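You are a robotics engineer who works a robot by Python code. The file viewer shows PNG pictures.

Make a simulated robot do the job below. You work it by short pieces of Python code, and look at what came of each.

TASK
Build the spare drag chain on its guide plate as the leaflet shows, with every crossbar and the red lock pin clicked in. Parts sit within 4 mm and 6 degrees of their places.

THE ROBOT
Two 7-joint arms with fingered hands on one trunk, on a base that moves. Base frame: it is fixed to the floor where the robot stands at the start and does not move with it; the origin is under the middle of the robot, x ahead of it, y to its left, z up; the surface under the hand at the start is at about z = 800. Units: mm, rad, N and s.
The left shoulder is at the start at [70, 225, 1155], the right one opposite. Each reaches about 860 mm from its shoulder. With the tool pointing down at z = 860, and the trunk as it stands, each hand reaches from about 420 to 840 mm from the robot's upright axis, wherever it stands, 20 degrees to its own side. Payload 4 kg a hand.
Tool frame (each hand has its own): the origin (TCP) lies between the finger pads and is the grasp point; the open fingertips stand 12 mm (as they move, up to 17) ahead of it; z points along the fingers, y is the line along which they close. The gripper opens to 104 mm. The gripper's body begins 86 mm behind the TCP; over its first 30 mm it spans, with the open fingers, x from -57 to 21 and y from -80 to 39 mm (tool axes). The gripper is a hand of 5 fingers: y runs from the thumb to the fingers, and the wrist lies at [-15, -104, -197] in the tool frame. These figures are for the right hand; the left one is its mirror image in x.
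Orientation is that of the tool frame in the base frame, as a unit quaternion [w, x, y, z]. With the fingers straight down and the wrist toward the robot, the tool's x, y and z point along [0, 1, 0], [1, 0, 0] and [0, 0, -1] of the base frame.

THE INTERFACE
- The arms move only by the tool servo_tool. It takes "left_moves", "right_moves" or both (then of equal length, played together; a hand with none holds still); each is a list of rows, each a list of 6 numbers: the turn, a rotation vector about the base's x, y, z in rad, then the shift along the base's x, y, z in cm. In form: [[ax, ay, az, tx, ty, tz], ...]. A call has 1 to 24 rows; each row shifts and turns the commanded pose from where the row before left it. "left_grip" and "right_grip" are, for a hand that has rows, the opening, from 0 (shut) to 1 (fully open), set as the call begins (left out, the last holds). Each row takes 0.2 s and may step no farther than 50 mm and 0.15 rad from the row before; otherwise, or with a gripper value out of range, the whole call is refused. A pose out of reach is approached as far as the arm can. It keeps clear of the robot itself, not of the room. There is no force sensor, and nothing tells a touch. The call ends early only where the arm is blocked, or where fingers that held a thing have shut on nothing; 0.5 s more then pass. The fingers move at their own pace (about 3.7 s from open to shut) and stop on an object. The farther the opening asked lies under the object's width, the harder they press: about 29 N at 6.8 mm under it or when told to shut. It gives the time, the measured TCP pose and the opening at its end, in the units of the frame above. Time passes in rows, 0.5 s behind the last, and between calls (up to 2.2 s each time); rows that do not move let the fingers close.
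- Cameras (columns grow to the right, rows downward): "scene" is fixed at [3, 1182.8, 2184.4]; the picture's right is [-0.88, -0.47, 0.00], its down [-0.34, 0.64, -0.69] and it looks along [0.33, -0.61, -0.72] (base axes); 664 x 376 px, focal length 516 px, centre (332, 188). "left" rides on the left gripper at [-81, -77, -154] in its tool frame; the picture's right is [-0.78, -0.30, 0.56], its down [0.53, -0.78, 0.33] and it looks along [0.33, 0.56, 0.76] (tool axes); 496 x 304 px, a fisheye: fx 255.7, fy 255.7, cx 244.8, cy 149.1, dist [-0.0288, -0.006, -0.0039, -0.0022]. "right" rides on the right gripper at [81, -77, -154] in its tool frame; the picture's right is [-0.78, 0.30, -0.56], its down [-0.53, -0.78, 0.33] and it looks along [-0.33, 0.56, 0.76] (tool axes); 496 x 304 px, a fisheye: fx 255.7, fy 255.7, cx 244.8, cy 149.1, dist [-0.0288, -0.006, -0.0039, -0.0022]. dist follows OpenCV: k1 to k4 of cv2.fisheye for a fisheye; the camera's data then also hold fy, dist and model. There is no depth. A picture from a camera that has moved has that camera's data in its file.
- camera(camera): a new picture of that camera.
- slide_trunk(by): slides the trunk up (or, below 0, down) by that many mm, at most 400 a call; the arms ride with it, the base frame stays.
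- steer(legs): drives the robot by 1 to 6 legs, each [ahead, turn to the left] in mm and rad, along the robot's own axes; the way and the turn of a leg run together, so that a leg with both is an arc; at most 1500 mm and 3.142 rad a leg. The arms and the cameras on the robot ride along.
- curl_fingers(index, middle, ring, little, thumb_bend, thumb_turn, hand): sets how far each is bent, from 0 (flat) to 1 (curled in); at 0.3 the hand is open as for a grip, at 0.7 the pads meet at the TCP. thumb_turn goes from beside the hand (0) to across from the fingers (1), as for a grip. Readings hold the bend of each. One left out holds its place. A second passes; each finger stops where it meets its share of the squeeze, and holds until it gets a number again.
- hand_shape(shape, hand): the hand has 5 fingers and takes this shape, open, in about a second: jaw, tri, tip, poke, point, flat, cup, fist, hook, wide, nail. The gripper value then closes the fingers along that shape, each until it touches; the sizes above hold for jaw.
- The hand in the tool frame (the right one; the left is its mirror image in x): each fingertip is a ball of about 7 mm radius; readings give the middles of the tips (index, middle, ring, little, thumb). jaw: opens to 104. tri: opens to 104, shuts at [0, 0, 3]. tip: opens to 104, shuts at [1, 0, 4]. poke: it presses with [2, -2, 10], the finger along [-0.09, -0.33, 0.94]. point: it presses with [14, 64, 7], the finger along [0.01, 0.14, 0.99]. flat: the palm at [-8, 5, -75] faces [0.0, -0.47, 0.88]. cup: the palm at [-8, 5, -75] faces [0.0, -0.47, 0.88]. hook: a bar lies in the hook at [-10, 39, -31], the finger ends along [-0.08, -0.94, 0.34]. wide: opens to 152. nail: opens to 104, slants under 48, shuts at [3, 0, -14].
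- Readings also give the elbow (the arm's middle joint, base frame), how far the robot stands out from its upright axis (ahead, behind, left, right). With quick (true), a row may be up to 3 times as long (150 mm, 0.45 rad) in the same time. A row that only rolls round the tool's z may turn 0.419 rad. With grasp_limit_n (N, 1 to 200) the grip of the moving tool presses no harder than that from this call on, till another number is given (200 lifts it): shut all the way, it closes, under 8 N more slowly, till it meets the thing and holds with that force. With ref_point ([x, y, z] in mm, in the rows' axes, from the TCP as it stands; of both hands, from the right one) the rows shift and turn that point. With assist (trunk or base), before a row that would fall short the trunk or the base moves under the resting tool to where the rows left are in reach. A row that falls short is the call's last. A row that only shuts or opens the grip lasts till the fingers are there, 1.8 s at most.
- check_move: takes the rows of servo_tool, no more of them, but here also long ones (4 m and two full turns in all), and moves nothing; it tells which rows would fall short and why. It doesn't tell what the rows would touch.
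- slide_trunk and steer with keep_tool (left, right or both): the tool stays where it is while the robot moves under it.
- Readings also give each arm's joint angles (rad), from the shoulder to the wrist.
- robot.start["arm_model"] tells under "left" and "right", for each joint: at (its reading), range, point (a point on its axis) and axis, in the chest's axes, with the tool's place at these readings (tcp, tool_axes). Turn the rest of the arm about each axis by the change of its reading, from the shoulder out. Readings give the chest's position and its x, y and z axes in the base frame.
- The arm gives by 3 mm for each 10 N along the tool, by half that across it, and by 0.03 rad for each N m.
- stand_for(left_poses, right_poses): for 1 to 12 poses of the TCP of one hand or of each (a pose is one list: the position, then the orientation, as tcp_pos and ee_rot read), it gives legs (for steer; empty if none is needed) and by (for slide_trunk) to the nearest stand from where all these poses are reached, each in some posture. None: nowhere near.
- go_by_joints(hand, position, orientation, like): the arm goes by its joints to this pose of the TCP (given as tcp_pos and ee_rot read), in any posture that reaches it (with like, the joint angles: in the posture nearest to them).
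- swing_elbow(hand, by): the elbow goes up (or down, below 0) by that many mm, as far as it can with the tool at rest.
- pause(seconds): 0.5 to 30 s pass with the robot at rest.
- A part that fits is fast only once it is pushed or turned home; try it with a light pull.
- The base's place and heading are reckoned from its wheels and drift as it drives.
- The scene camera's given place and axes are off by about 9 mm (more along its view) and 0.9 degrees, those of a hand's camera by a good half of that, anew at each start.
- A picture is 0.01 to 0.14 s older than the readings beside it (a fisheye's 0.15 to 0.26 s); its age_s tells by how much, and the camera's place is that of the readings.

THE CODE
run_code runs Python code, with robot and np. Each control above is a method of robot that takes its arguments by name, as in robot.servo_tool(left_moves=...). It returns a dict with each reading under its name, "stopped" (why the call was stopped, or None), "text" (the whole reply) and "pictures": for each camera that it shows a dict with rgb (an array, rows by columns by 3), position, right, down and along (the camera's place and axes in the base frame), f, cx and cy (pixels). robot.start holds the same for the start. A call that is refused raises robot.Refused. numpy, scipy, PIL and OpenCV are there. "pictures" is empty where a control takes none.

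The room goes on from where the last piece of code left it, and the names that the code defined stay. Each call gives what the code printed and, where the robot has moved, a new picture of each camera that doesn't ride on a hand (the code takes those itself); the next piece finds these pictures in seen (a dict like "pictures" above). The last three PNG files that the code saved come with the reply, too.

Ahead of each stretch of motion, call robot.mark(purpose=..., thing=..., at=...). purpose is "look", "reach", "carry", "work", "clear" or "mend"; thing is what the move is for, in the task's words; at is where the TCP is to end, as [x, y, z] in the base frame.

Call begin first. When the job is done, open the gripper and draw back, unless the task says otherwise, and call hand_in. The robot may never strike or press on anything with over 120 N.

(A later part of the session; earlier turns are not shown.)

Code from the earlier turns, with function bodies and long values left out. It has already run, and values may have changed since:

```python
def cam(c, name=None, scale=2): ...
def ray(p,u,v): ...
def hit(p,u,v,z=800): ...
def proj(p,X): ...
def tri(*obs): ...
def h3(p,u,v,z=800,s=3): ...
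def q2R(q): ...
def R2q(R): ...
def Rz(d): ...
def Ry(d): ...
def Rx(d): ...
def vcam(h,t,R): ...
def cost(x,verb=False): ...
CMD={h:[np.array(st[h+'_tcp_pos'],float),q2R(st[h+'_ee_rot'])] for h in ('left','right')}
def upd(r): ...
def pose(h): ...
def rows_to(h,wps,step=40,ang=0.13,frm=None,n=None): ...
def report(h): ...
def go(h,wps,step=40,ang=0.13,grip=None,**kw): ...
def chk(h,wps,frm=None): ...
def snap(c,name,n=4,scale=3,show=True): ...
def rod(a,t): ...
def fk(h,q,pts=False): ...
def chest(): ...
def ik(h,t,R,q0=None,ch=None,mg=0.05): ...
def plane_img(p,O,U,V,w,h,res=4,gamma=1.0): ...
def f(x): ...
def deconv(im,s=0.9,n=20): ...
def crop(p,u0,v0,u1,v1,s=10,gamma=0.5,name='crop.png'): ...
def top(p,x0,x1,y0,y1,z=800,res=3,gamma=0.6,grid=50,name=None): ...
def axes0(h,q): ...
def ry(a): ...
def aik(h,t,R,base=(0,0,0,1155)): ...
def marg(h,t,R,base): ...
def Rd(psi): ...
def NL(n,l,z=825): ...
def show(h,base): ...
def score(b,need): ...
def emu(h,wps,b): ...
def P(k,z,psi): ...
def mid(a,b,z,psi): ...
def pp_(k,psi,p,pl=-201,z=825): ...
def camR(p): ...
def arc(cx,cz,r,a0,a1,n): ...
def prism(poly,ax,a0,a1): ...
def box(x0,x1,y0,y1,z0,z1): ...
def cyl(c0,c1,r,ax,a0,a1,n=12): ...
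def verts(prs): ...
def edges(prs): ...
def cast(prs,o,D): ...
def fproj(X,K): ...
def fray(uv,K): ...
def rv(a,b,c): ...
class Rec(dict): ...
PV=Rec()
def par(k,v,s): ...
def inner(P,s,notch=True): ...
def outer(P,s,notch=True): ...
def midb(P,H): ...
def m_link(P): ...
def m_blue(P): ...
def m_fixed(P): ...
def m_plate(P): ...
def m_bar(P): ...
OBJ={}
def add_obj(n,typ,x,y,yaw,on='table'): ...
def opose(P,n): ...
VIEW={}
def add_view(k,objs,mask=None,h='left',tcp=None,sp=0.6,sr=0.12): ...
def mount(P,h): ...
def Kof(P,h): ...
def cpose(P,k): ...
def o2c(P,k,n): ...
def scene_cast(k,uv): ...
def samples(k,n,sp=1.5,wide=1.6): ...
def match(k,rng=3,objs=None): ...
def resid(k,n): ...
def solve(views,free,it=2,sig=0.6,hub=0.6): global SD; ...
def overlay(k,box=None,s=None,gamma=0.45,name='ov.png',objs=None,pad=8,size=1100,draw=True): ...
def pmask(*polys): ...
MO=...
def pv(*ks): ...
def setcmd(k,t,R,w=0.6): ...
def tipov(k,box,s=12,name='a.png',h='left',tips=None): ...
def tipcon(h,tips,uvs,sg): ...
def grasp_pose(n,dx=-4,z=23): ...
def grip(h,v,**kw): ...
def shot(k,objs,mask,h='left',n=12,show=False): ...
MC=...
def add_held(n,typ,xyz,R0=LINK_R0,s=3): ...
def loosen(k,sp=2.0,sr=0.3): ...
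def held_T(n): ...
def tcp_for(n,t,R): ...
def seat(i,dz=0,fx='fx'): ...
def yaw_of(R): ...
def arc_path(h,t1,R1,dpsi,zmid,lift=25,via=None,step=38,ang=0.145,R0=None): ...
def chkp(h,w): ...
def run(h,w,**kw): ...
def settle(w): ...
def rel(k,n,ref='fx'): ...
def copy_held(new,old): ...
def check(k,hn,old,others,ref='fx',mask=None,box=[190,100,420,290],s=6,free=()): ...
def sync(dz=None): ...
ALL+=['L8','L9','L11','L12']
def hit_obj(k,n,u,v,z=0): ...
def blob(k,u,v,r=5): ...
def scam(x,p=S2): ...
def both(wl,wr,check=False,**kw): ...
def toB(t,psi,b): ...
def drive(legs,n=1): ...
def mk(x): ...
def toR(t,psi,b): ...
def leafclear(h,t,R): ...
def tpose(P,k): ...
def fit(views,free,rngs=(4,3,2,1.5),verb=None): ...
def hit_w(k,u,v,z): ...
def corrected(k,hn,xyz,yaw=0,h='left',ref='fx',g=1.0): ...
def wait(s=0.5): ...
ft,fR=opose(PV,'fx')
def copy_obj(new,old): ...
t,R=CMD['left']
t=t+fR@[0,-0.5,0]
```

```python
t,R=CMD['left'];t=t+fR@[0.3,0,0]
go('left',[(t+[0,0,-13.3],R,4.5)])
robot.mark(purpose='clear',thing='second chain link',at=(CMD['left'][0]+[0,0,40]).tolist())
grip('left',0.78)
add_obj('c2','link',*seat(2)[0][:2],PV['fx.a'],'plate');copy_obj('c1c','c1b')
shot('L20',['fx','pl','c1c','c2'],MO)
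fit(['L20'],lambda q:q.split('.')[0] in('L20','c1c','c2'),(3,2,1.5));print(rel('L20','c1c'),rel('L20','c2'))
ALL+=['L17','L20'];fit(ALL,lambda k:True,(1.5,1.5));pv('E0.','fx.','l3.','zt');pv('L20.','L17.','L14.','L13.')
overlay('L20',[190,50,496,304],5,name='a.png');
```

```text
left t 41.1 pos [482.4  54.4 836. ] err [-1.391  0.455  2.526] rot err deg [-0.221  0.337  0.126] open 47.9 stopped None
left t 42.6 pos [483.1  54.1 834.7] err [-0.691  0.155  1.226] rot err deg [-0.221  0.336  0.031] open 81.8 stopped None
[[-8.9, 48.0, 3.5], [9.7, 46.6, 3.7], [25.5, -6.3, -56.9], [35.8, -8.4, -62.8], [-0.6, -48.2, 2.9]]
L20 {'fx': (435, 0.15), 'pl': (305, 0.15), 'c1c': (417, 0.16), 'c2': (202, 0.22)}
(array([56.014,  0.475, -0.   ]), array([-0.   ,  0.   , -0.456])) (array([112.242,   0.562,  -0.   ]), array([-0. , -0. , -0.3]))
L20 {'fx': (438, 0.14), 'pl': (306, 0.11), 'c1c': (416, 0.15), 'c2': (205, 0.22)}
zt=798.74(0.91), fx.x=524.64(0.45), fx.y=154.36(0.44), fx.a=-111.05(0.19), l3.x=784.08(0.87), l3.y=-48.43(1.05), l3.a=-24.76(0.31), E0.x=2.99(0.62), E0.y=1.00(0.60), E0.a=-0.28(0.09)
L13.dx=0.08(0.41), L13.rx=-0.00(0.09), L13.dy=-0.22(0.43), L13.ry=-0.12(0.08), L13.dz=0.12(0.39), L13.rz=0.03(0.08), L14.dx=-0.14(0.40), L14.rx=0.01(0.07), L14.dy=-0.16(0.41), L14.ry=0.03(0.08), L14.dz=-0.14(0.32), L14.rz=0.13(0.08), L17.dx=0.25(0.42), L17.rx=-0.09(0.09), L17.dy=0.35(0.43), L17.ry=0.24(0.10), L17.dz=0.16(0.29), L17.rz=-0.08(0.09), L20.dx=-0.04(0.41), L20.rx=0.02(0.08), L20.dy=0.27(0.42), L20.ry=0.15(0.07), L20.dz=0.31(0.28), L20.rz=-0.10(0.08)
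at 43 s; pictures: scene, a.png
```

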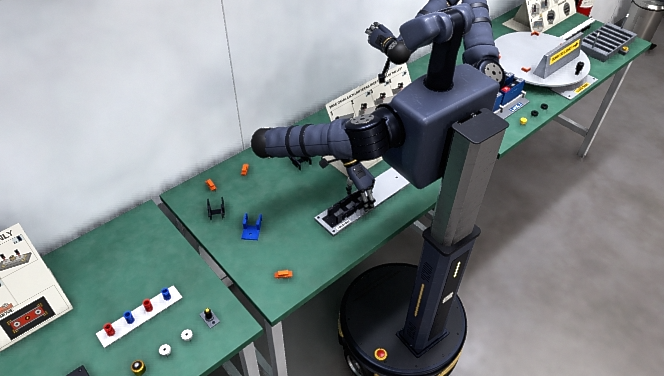

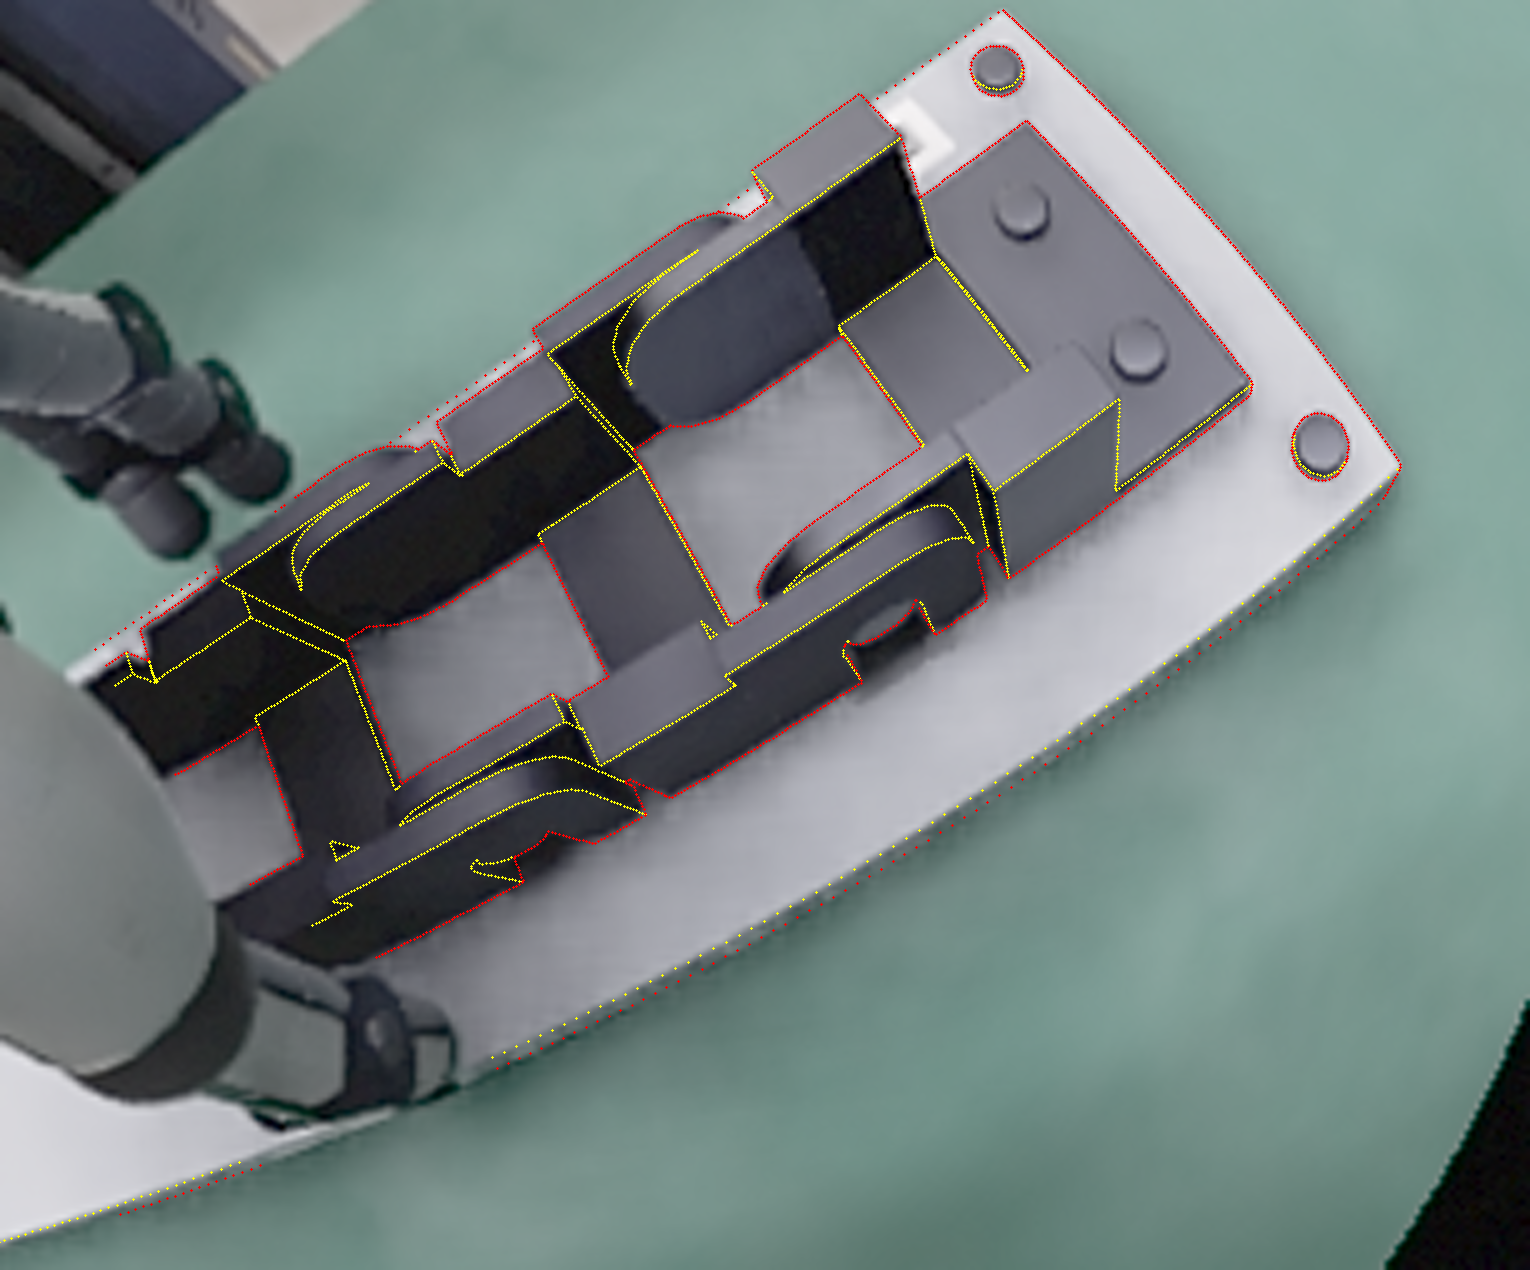

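```python
t,R=grasp_pose('l3',z=21.5)
w=arc_path('left',t+[0,0,42],R,86,900,via=[690,150,900])+[(t+[0,0,22],R),(t+[0,0,7],R),(t,R)]
cl=[round(leafclear('left',*a[:2])) for a in w];print(cl)
assert min(cl)>=8
robot.mark(purpose='reach',thing='third chain link',at=t.tolist())
r=run('left',w)
if not r['stopped']:
    grip('left',0.0,grasp_limit_n=15)
    add_held('h3','link',[4,-1,22]);shot('L21',['h3'],MC,show=True)
    fit(['L21'],lambda q:q.split('.')[0] in('h3',),(4,3,2,1.5));pv('h3.')
```

```text
[91, 96, 109, 108, 110, 101, 71, 49, 50, 68, 31, 31, 20, 19, 16, 15, 14]
17 every row is in reach
left t 46.3 pos [779.1 -47.1 821.9] err [-1.347 -0.345  1.662] rot err deg [ 0.087 -0.137  0.276] open 81.9 stopped None
left t 48.4 pos [779.2 -46.9 822.1] err [-1.247 -0.145  1.862] rot err deg [ 0.063 -0.248  0.276] open 47.8 stopped None
[[-8.2, 28.7, 4.4], [8.5, 29.7, 4.0], [25.6, -6.1, -61.5], [35.5, -6.3, -66.7], [0.0, -35.9, 2.9]]
L21 {'h3': (263, 0.17)}
h3.x=3.76(0.14), h3.rx=0.15(0.20), h3.y=-2.85(0.22), h3.ry=0.05(0.32), h3.z=22.00(0.31), h3.rz=-0.17(0.14)
at 48 s; pictures: scene, L21.png
```

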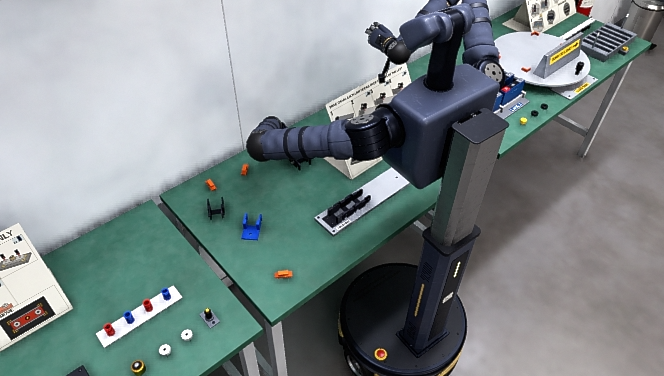

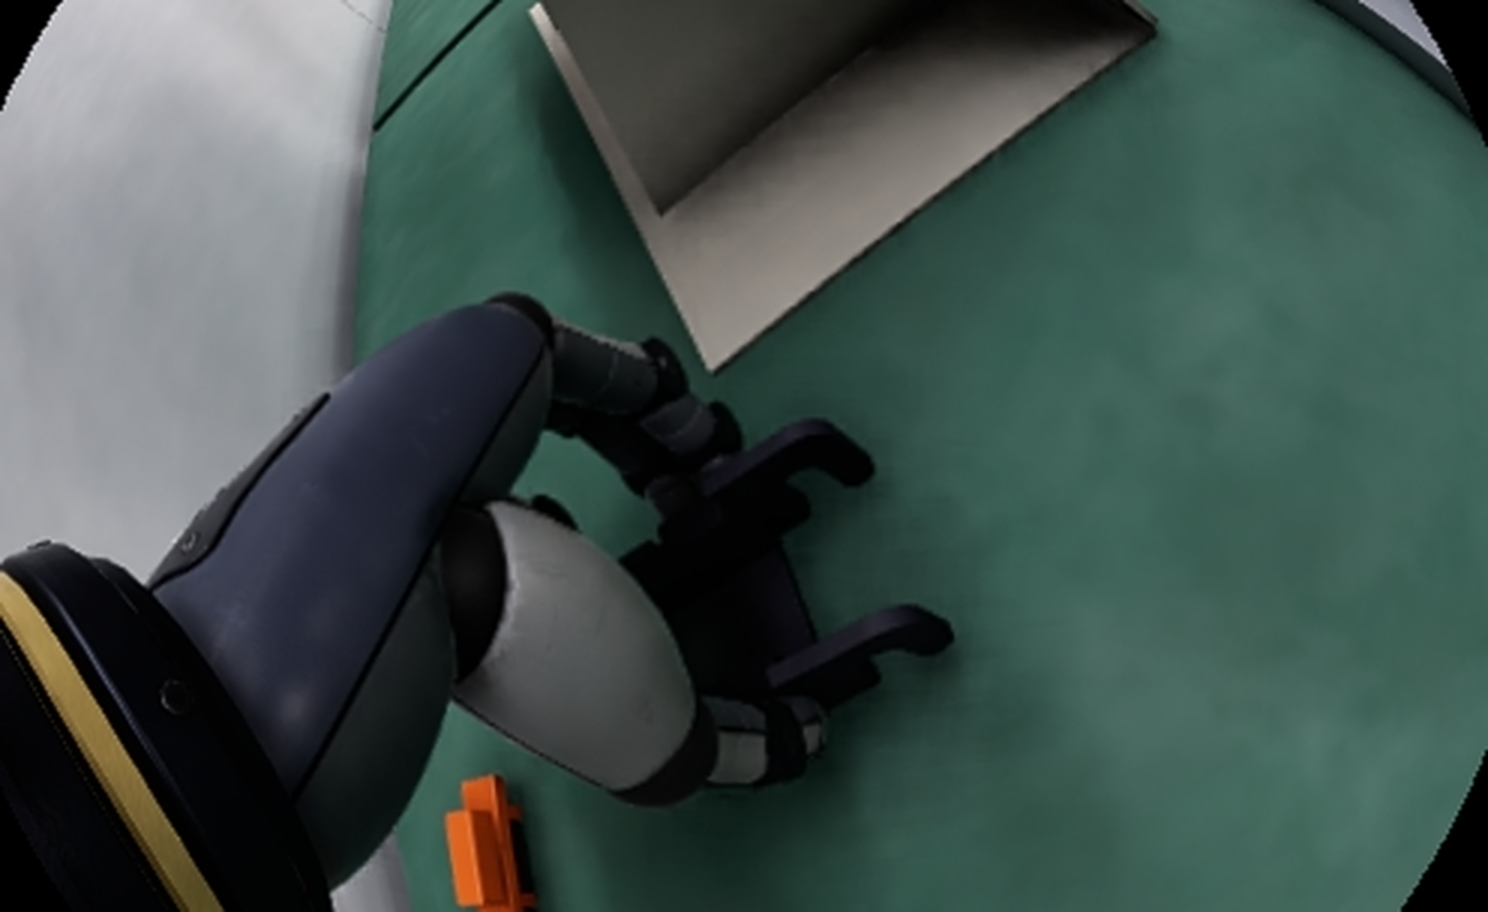

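```python
t,R=tcp_for('h3',*seat(3,46))
w=arc_path('left',t+[0,0,4],R,-86,905,via=[670,190,905])+[(t,R)]
cl=[round(leafclear('left',*a[:2])) for a in w];print(cl);assert min(cl)>=12
robot.mark(purpose='carry',thing='third chain link',at=tcp_for('h3',*seat(3))[0].tolist())
r=run('left',w);wait()
check('L22','h3b','h3',['fx','pl','c1c','c2'],box=[190,40,496,304],s=5);print(rel('L22','c2'))
```

```text
[15, 17, 22, 28, 40, 68, 44, 50, 76, 103, 93, 95, 83, 78, 76]
15 every row is in reach
left t 51.9 pos [461.9   2.5 881.5] err [-1.156  0.434  0.932] rot err deg [-0.228  0.069  0.443] open 47.2 stopped None
L22 {'fx': (328, 0.13), 'pl': (282, 0.15), 'c1c': (337, 0.13), 'c2': (355, 0.17), 'h3b': (304, 0.18)}
h3b.x=3.69(0.11), h3b.rx=-0.23(0.15), h3b.y=-2.84(0.16), h3b.ry=0.06(0.25), h3b.z=22.36(0.26), h3b.rz=-0.79(0.12)
L22.dx=0.42(0.10), L22.rx=-0.17(0.05), L22.dy=0.97(0.08), L22.ry=0.02(0.07), L22.dz=-0.15(0.13), L22.rz=0.27(0.03)
rel (array([166.772,   0.038,  45.853]), array([-0.315, -0.257,  1.073]))
(array([112.257,   0.545,  -0.   ]), array([ 0.   , -0.   , -0.351]))
at 52 s; pictures: scene, a.png
```

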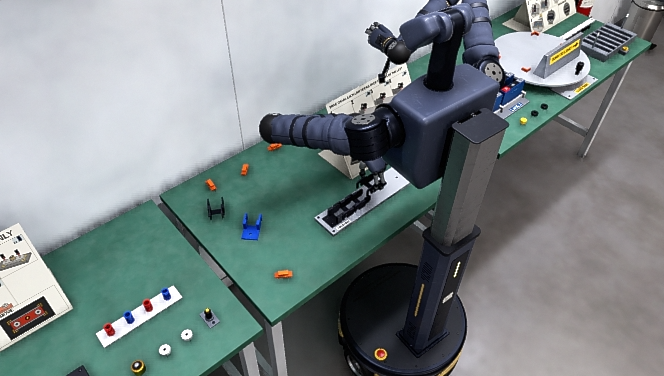

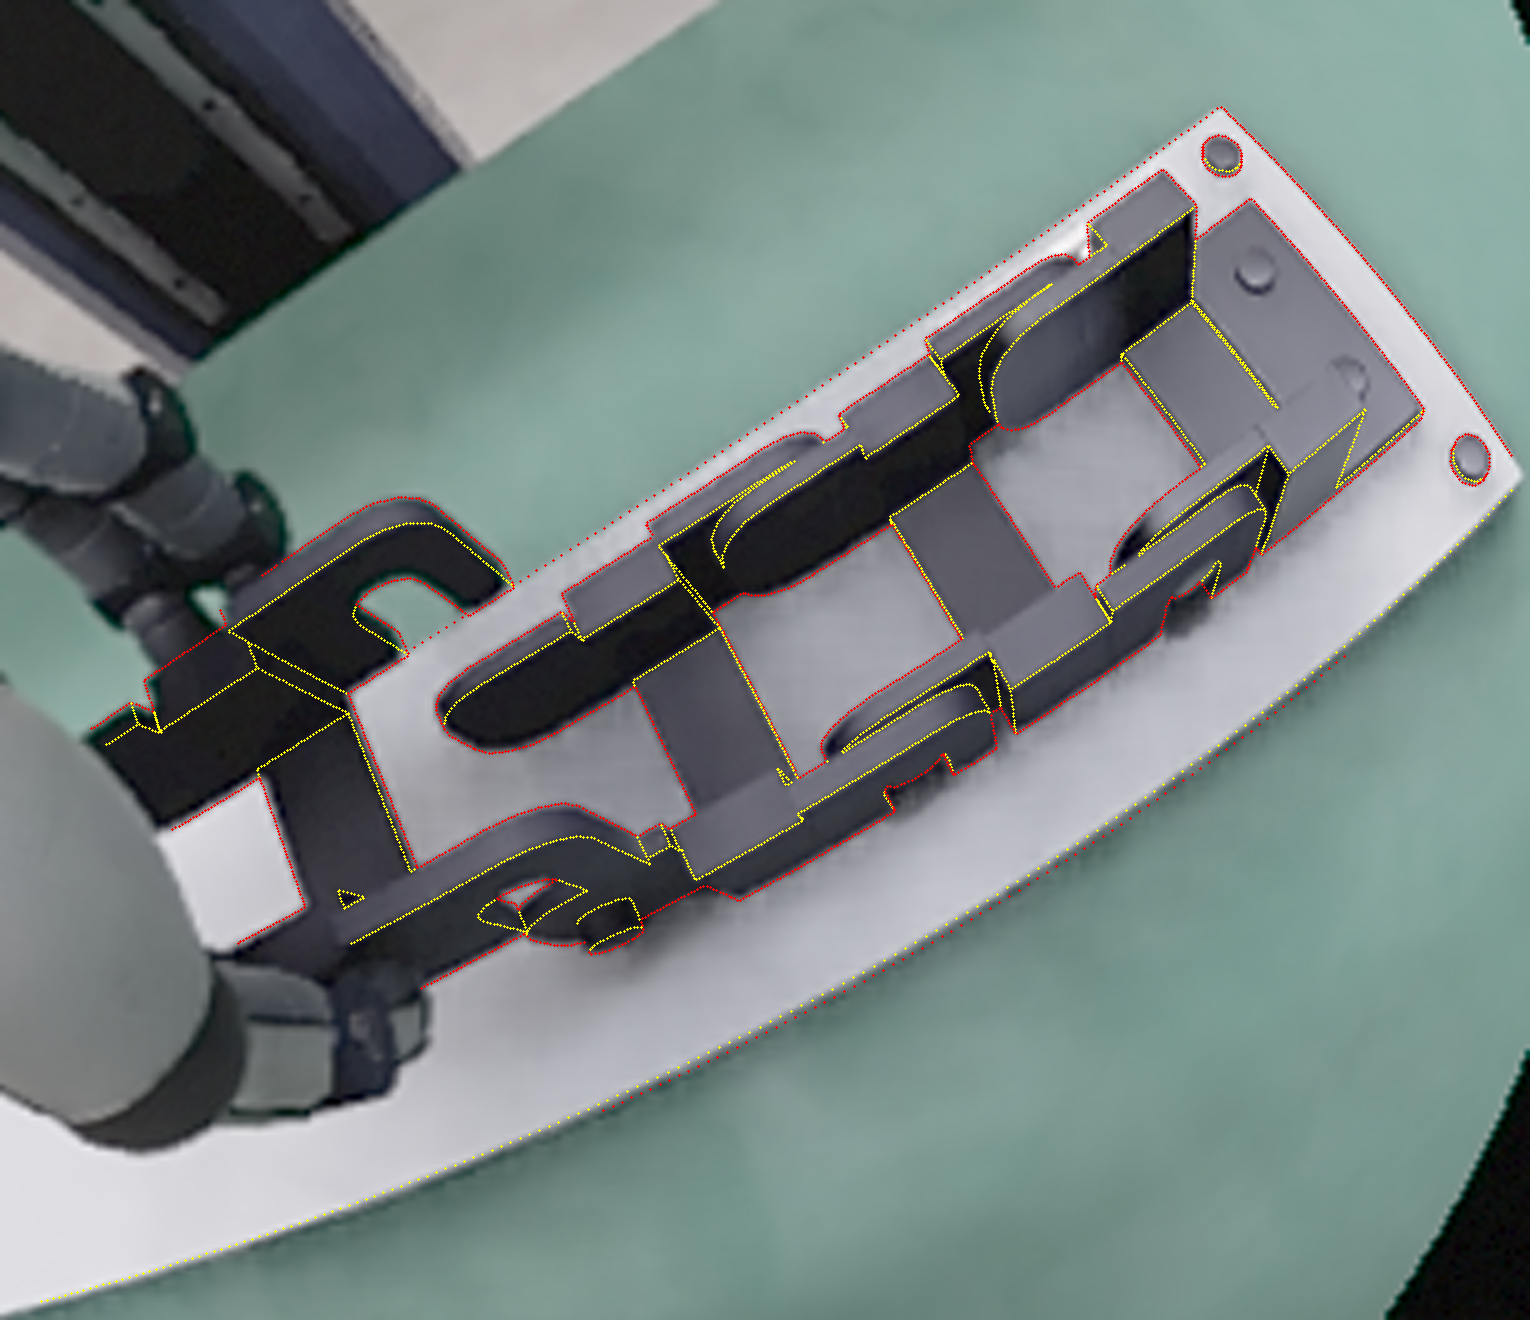

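```python
def lower(k,hn,xy,yaw,z1=14):
    t,R=corrected(k,hn,[*xy,0],yaw)
    go('left',[(t+[0,0,40],R),(t+[0,0,37],R),(t+[0,0,34],R),(t+[0,0,z1+2],R,4.6),(t+[0,0,z1],R)]);return t,R
tS,RS=lower('L22','h3b',[168.0,0.25],-0.1)
copy_obj('c2b','c2')
check('L23','h3c','h3b',['fx','pl','c1c','c2b'],free=['c2b'],s=0);print(rel('L23','c2b'))
```

```text
left t 54.5 pos [462.8  -0.8 851.1] err [ 0.068 -1.631  2.39 ] rot err deg [-0.225  0.269  0.375] open 47.3 stopped None
L23 {'fx': (344, 0.17), 'pl': (382, 0.26), 'c1c': (396, 0.22), 'c2b': (376, 0.18), 'h3c': (242, 0.2)}
h3c.x=3.83(0.17), h3c.rx=0.13(0.25), h3c.y=-3.00(0.28), h3c.ry=-1.54(0.37), h3c.z=22.48(0.40), h3c.rz=0.55(0.23)
L23.dx=0.31(0.09), L23.rx=-0.18(0.05), L23.dy=0.70(0.09), L23.ry=0.15(0.07), L23.dz=0.74(0.13), L23.rz=-0.03(0.04)
rel (array([168.893,   0.695,  15.185]), array([ 0.229,  1.554, -1.83 ]))
(array([112.559,   1.332,  -0.   ]), array([-0.   , -0.   ,  0.101]))
at 54 s; pictures: scene
```

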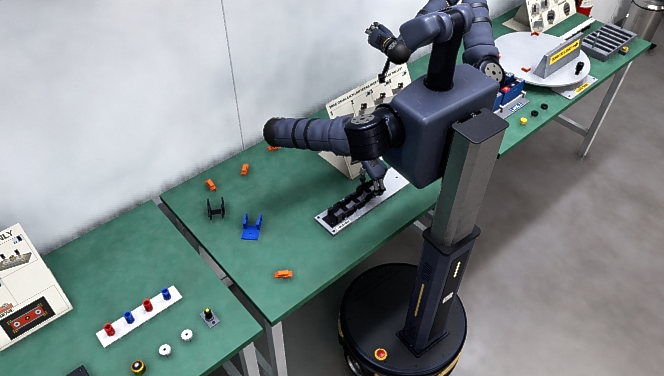

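```python
copy_obj('c1d','c1c');VIEW['L23']['objs']=['fx','pl','c1d','c2b','h3c'];VIEW['L23']['cor']={}
fit(['L23'],lambda q:q.split('.')[0] in('L23','c1d','c2b','h3c'),(3,2,1.5));print(rel('L23','c1d'),rel('L23','c2b'),rel('L23','h3c'))
overlay('L23',[190,100,400,270],7,name='a.png');overlay('L23',[190,100,400,270],7,name='b.png',draw=False,gamma=0.38);
```

```text
L23 {'fx': (344, 0.14), 'pl': (376, 0.14), 'c1d': (407, 0.12), 'c2b': (371, 0.18), 'h3c': (242, 0.21)}
(array([56.274,  0.675, -0.   ]), array([-0.   , -0.   ,  0.126])) (array([112.704,   1.616,  -0.   ]), array([-0.  ,  0.  ,  0.21])) (array([169.094,   0.948,  14.941]), array([ 0.094,  1.589, -1.725]))
at 54 s; pictures: a.png, b.png
```

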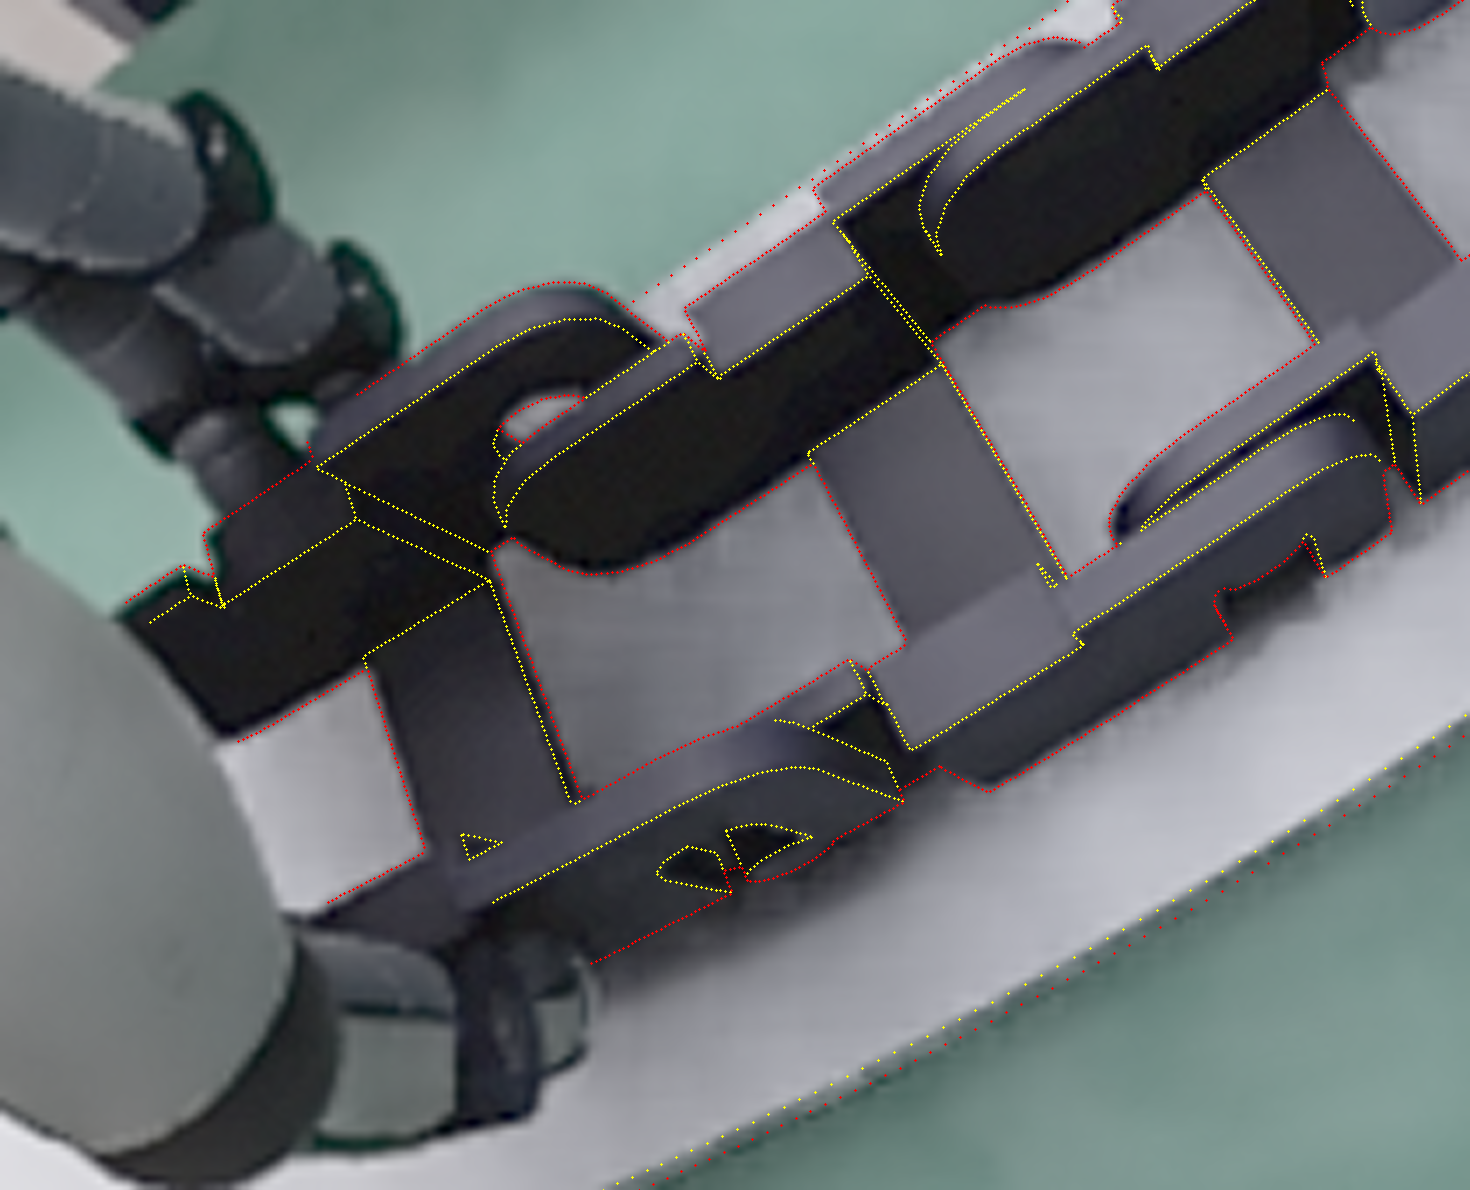

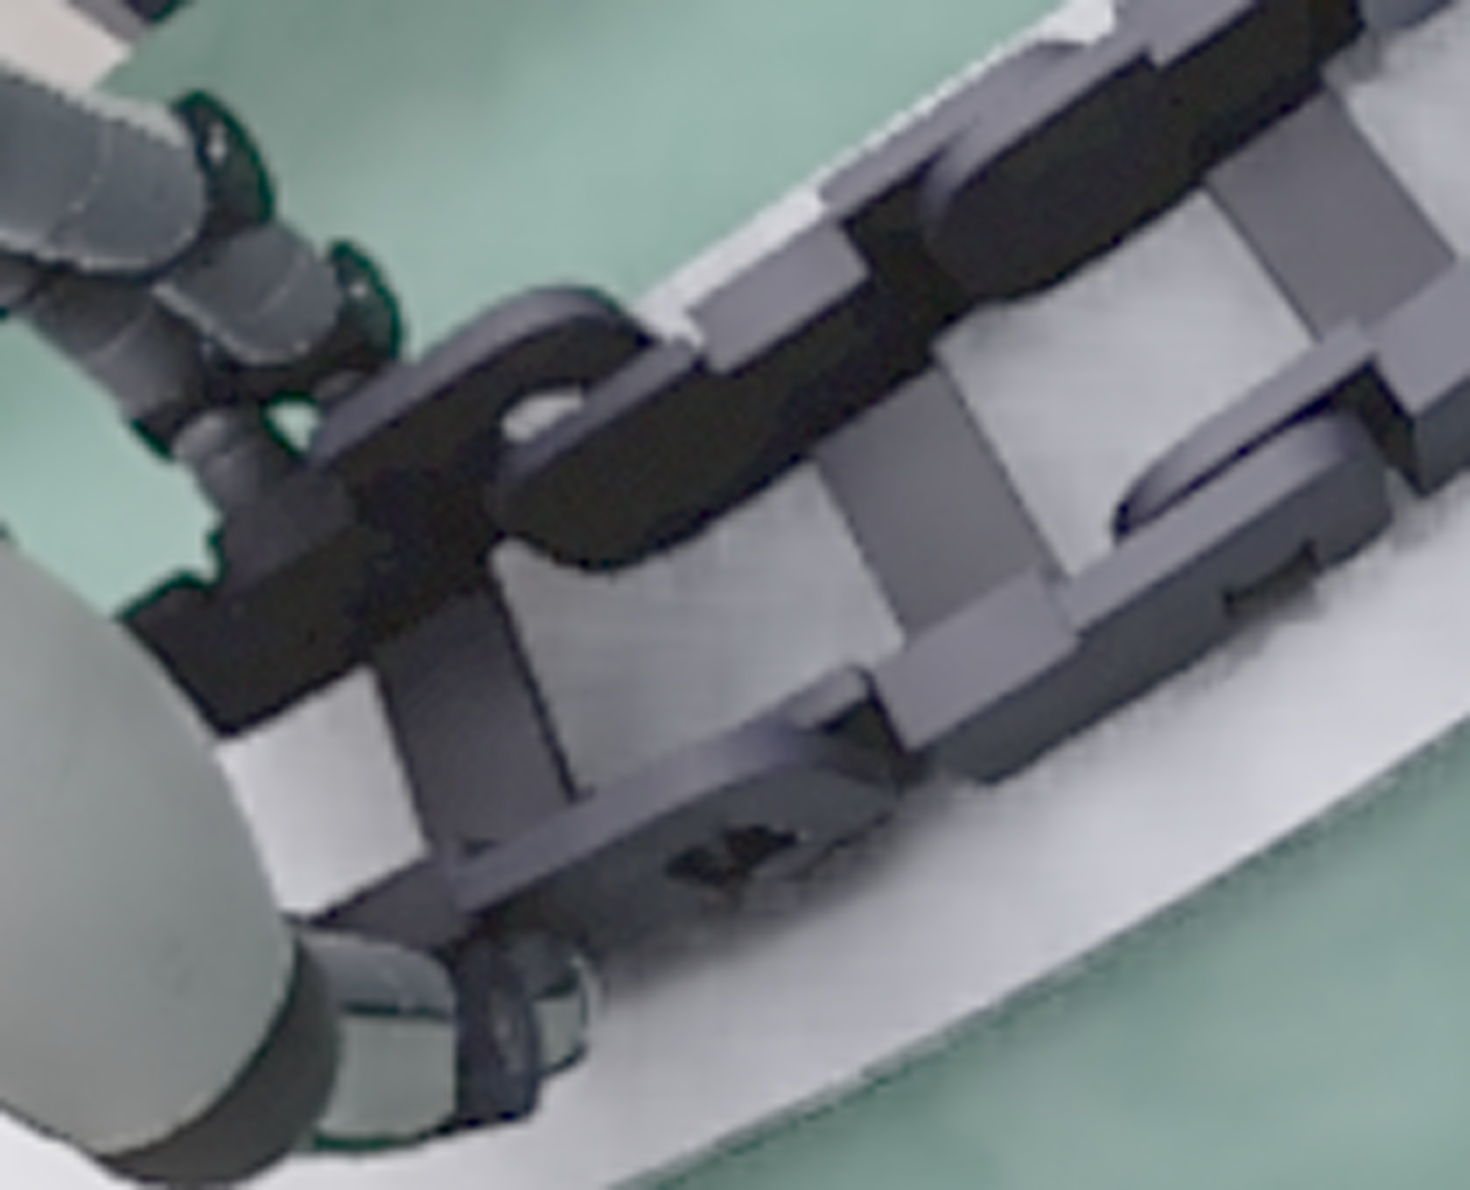

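```python
t,R=corrected('L23','h3c',[168.2,0.1,0],0,g=0.8)
go('left',[(t+[0,0,5],R,3.4),(t+[0,0,4],R)])
check('L24','h3d','h3c',['fx','pl','c1d','c2b'],free=['c2b','c1d'],s=0);print(rel('L24','c1d'),rel('L24','c2b'))
```

```text
left t 55.5 pos [462.9   2.  838.9] err [ 0.559 -0.35   1.21 ] rot err deg [-0.091  0.439  0.229] open 47.3 stopped None
L24 {'fx': (362, 0.13), 'pl': (366, 0.14), 'c1d': (442, 0.14), 'c2b': (401, 0.14), 'h3d': (194, 0.21)}
h3d.x=3.98(0.17), h3d.rx=0.78(0.26), h3d.y=-3.91(0.25), h3d.ry=0.09(0.46), h3d.z=21.31(0.37), h3d.rz=0.89(0.29)
L24.dx=0.20(0.09), L24.rx=0.07(0.06), L24.dy=0.64(0.11), L24.ry=0.26(0.06), L24.dz=0.57(0.14), L24.rz=0.06(0.04)
rel (array([167.785,   0.589,   5.111]), array([ 0.543, -1.17 , -0.751]))
(array([56.323,  0.715, -0.   ]), array([-0.   ,  0.   , -0.139])) (array([112.313,   0.683,  -0.   ]), array([ 0.   , -0.   , -0.882]))
at 56 s; pictures: scene
```

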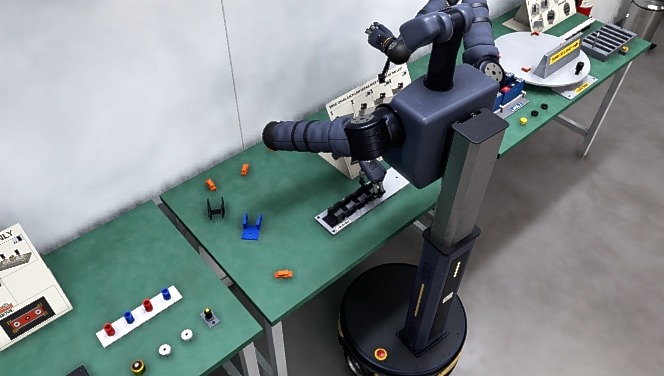

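```python
t,R=CMD['left'];t=t+fR@[0.2,-0.3,0]
go('left',[(t+[0,0,-5],R,2.5)])
robot.mark(purpose='clear',thing='third chain link',at=(CMD['left'][0]+[0,0,40]).tolist())
grip('left',0.78)
add_obj('c3','link',*seat(3)[0][:2],PV['fx.a'],'plate')
shot('L25',['fx','pl','c1d','c2b','c3'],MO)
fit(['L25'],lambda q:q.split('.')[0] in('L25','c1d','c2b','c3'),(3,2,1.5))
for n in ('c1d','c2b','c3'): print(n,rel('L25',n))
overlay('L25',[190,30,496,304],5,name='a.png');
```

```text
left t 56.3 pos [462.2   2.1 836.1] err [ 0.211 -0.172  3.41 ] rot err deg [-0.091  0.437  0.07 ] open 47.3 stopped None
left t 57.8 pos [461.2   3.  835.3] err [-0.789  0.728  2.61 ] rot err deg [-0.091  0.437  0.07 ] open 81.6 stopped None
[[-8.8, 47.5, 4.0], [9.0, 48.0, 4.2], [25.6, -7.3, -56.8], [35.8, -9.2, -63.0], [0.1, -49.5, 3.0]]
L25 {'fx': (369, 0.16), 'pl': (326, 0.14), 'c1d': (458, 0.14), 'c2b': (405, 0.16), 'c3': (193, 0.27)}
c1d (array([56.317,  0.715,  0.   ]), array([ 0.   , -0.   , -0.148]))
c2b (array([112.276,   0.388,  -0.   ]), array([ 0.   , -0.   , -0.792]))
c3 (array([168.356,  -0.653,  -0.   ]), array([-0.   , -0.   , -0.253]))
at 58 s; pictures: scene, a.png
```

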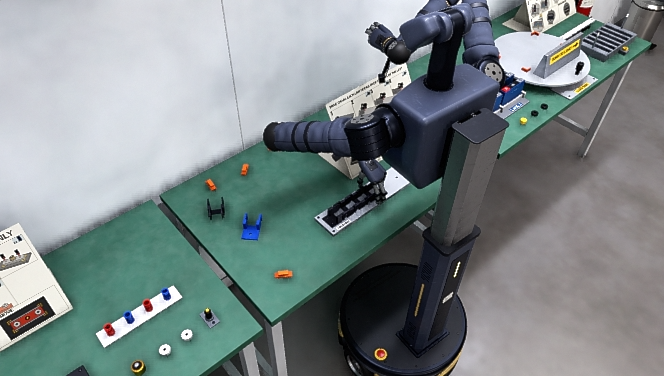

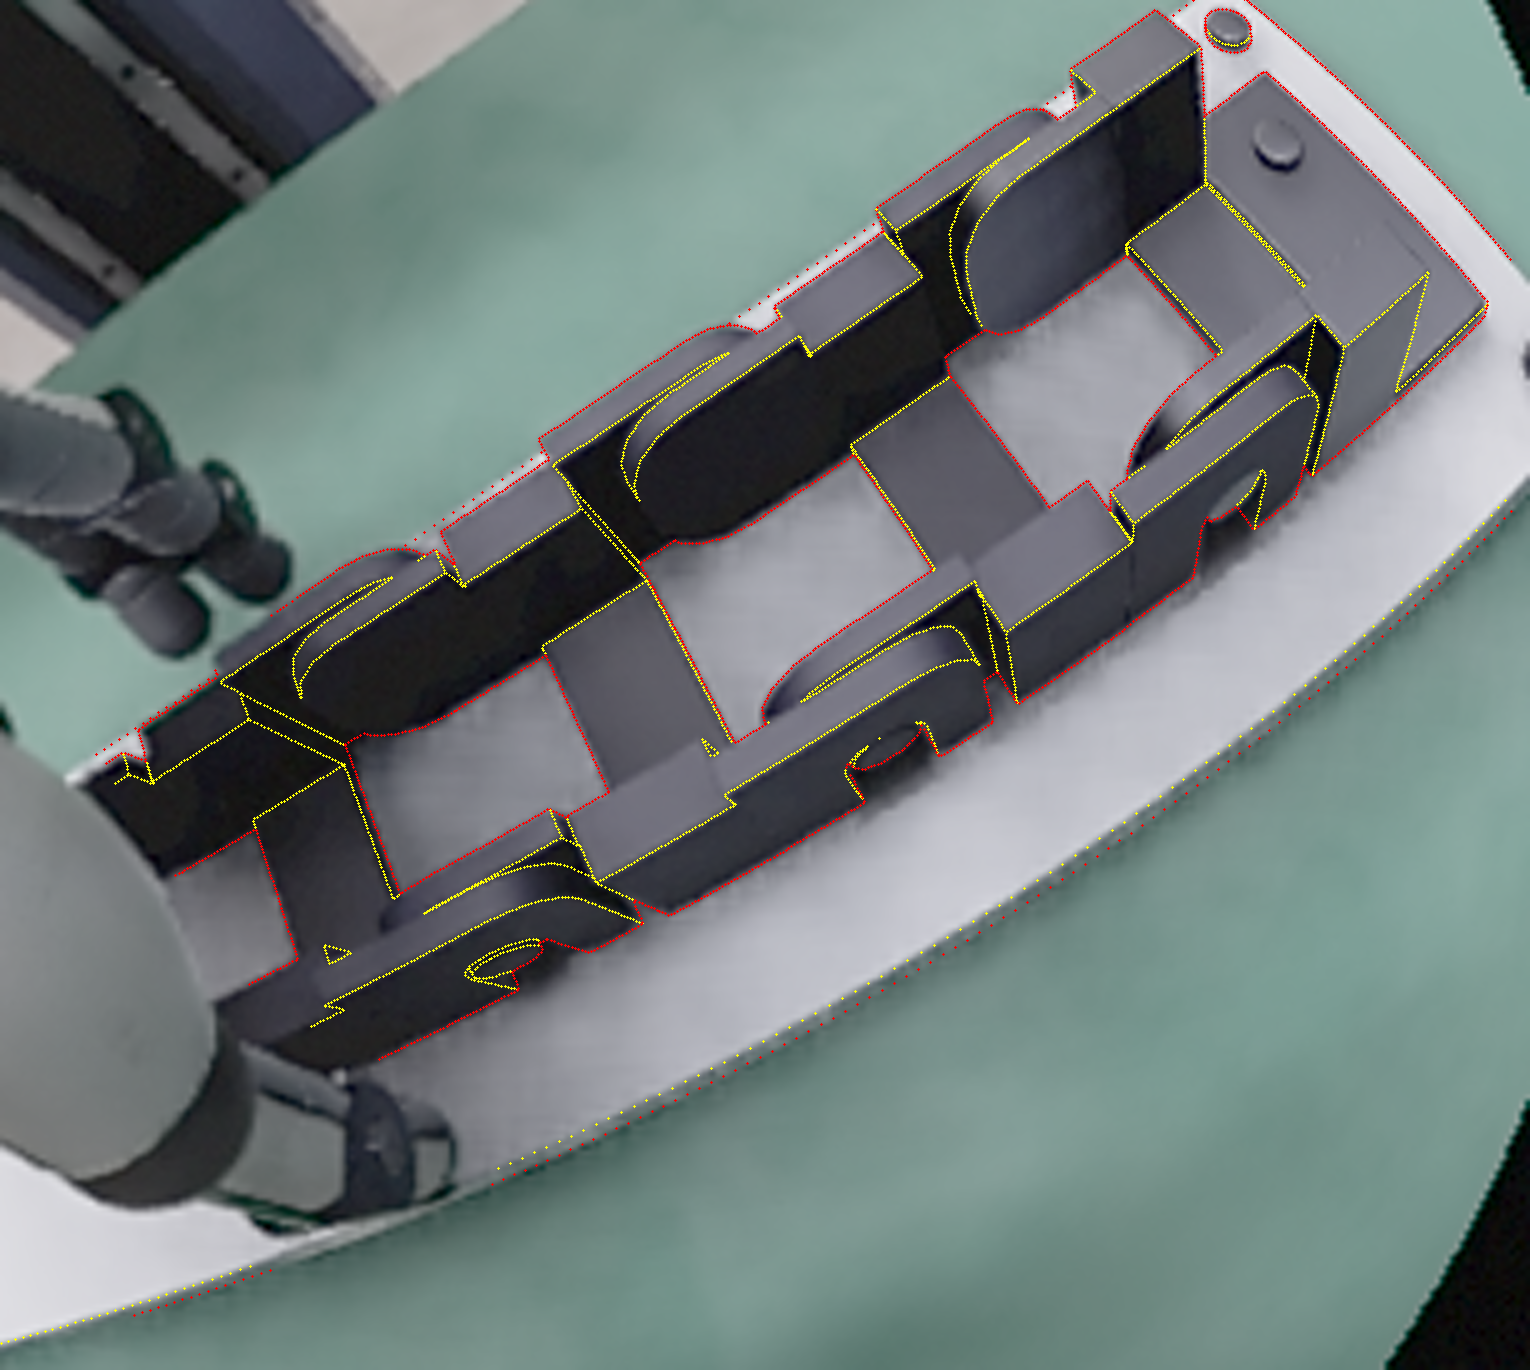

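```python
t,R=grasp_pose('l4',z=21.5)
w=arc_path('left',t+[0,0,52],R,240,905,via=[640,250,905])+[(t+[0,0,48],R)]
cl=[round(leafclear('left',*a[:2])) for a in w];print(cl);assert min(cl)>=12
robot.mark(purpose='reach',thing='fourth chain link',at=t.tolist())
r=run('left',w);print(r['left_joint angles'])
shot('L26',['l4','o2','o3'],MO,show=True);loosen('L26',1.2,0.3)
PV['o2.x']=1003;PV['o2.y']=225
fit(['L26'],lambda q:q.split('.')[0] in('l4','o2','o3'),(6,4,3,2,1.5));pv('l4.','o2.','o3.');print(t)
```

```text
[59, 66, 73, 82, 95, 106, 117, 125, 108, 92, 84, 89, 107, 134, 158, 179, 205, 234, 265, 293, 314, 315, 314, 314, 314, 315, 318, 324, 331, 334, 338, 343, 343]
33 every row is in reach
left t 65.4 pos [913.7 311.6 869.9] err [-0.733 -0.074  1.662] rot err deg [0.355 0.212 0.35 ] open 81.6 stopped None
[1.105, 1.197, -1.67, 1.573, 0.66, -1.159, 1.901]
L26 {'l4': (331, 0.23), 'o2': (169, 0.4), 'o3': (24, 0.15)}
l4.x=908.09(0.07), l4.y=315.50(0.10), l4.a=128.83(0.13), o3.x=935.43(0.69), o3.y=99.51(0.36), o3.a=24.62(1.83), o2.x=998.48(0.12), o2.y=225.79(0.09), o2.a=62.39(0.27)
[914.433 311.674 820.238]
at 65 s; pictures: scene, L26.png
```

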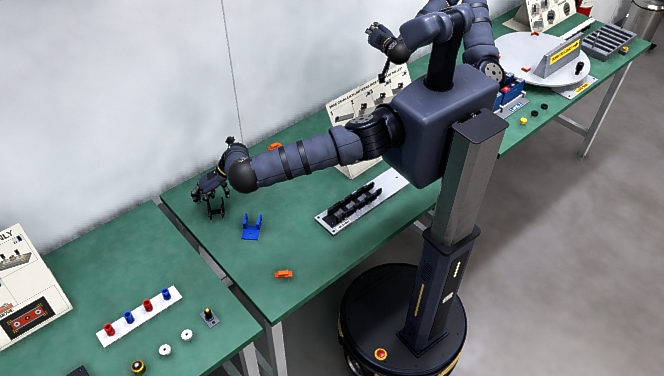

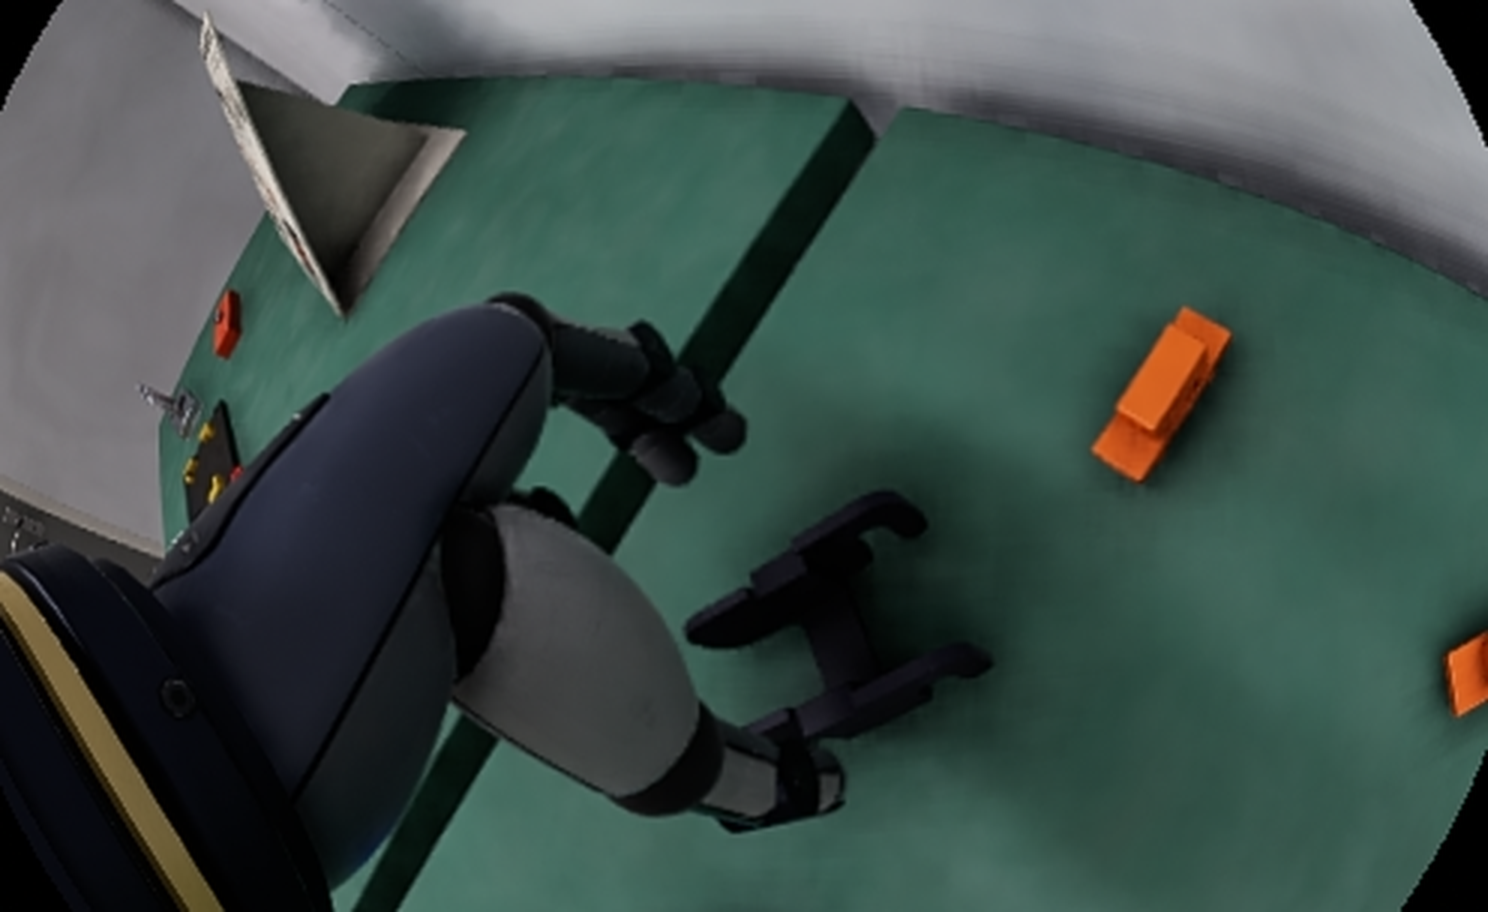

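```python
t,R=grasp_pose('l4',z=21);t=t+[1,0,0]
r=go('left',[(t+[0,0,26],R),(t+[0,0,8],R),(t,R)])
shot('L27a',['l4','o2','o3'],MO);loosen('L27a',2,0.3)
grip('left',0.0,grasp_limit_n=15)
add_held('h4','link',[4,-2,22]);shot('L27',['h4','o2','o3'],MC,show=True)
fit(['L27'],lambda q:q.split('.')[0] in('h4','o2','o3'),(4,3,2,1.5));pv('h4.','o2.','o3.')
```

```text
left t 66.5 pos [913.  312.4 821. ] err [1.4   0.015 1.262] rot err deg [0.355 0.211 0.24 ] open 81.6 stopped None
left t 68.6 pos [912.9 312.3 820.6] err [ 1.3   -0.085  0.862] rot err deg [0.306 0.108 0.24 ] open 48.6 stopped None
[[-9.3, 31.4, 3.3], [8.2, 30.7, 4.0], [25.0, -6.2, -60.1], [36.3, -8.1, -66.4], [-0.5, -33.5, 2.6]]
L27 {'h4': (162, 0.19), 'o2': (191, 0.23)}
o3.x=935.00(20.00), o3.y=92.00(20.00), o3.a=25.00(10.00), o2.x=999.50(0.08), o2.y=225.81(0.06), o2.a=62.17(0.20), h4.x=5.41(0.19), h4.rx=-0.41(0.34), h4.y=-0.24(0.31), h4.ry=-0.20(0.54), h4.z=20.57(0.39), h4.rz=0.01(0.29)
at 69 s; pictures: scene, L27.png
```

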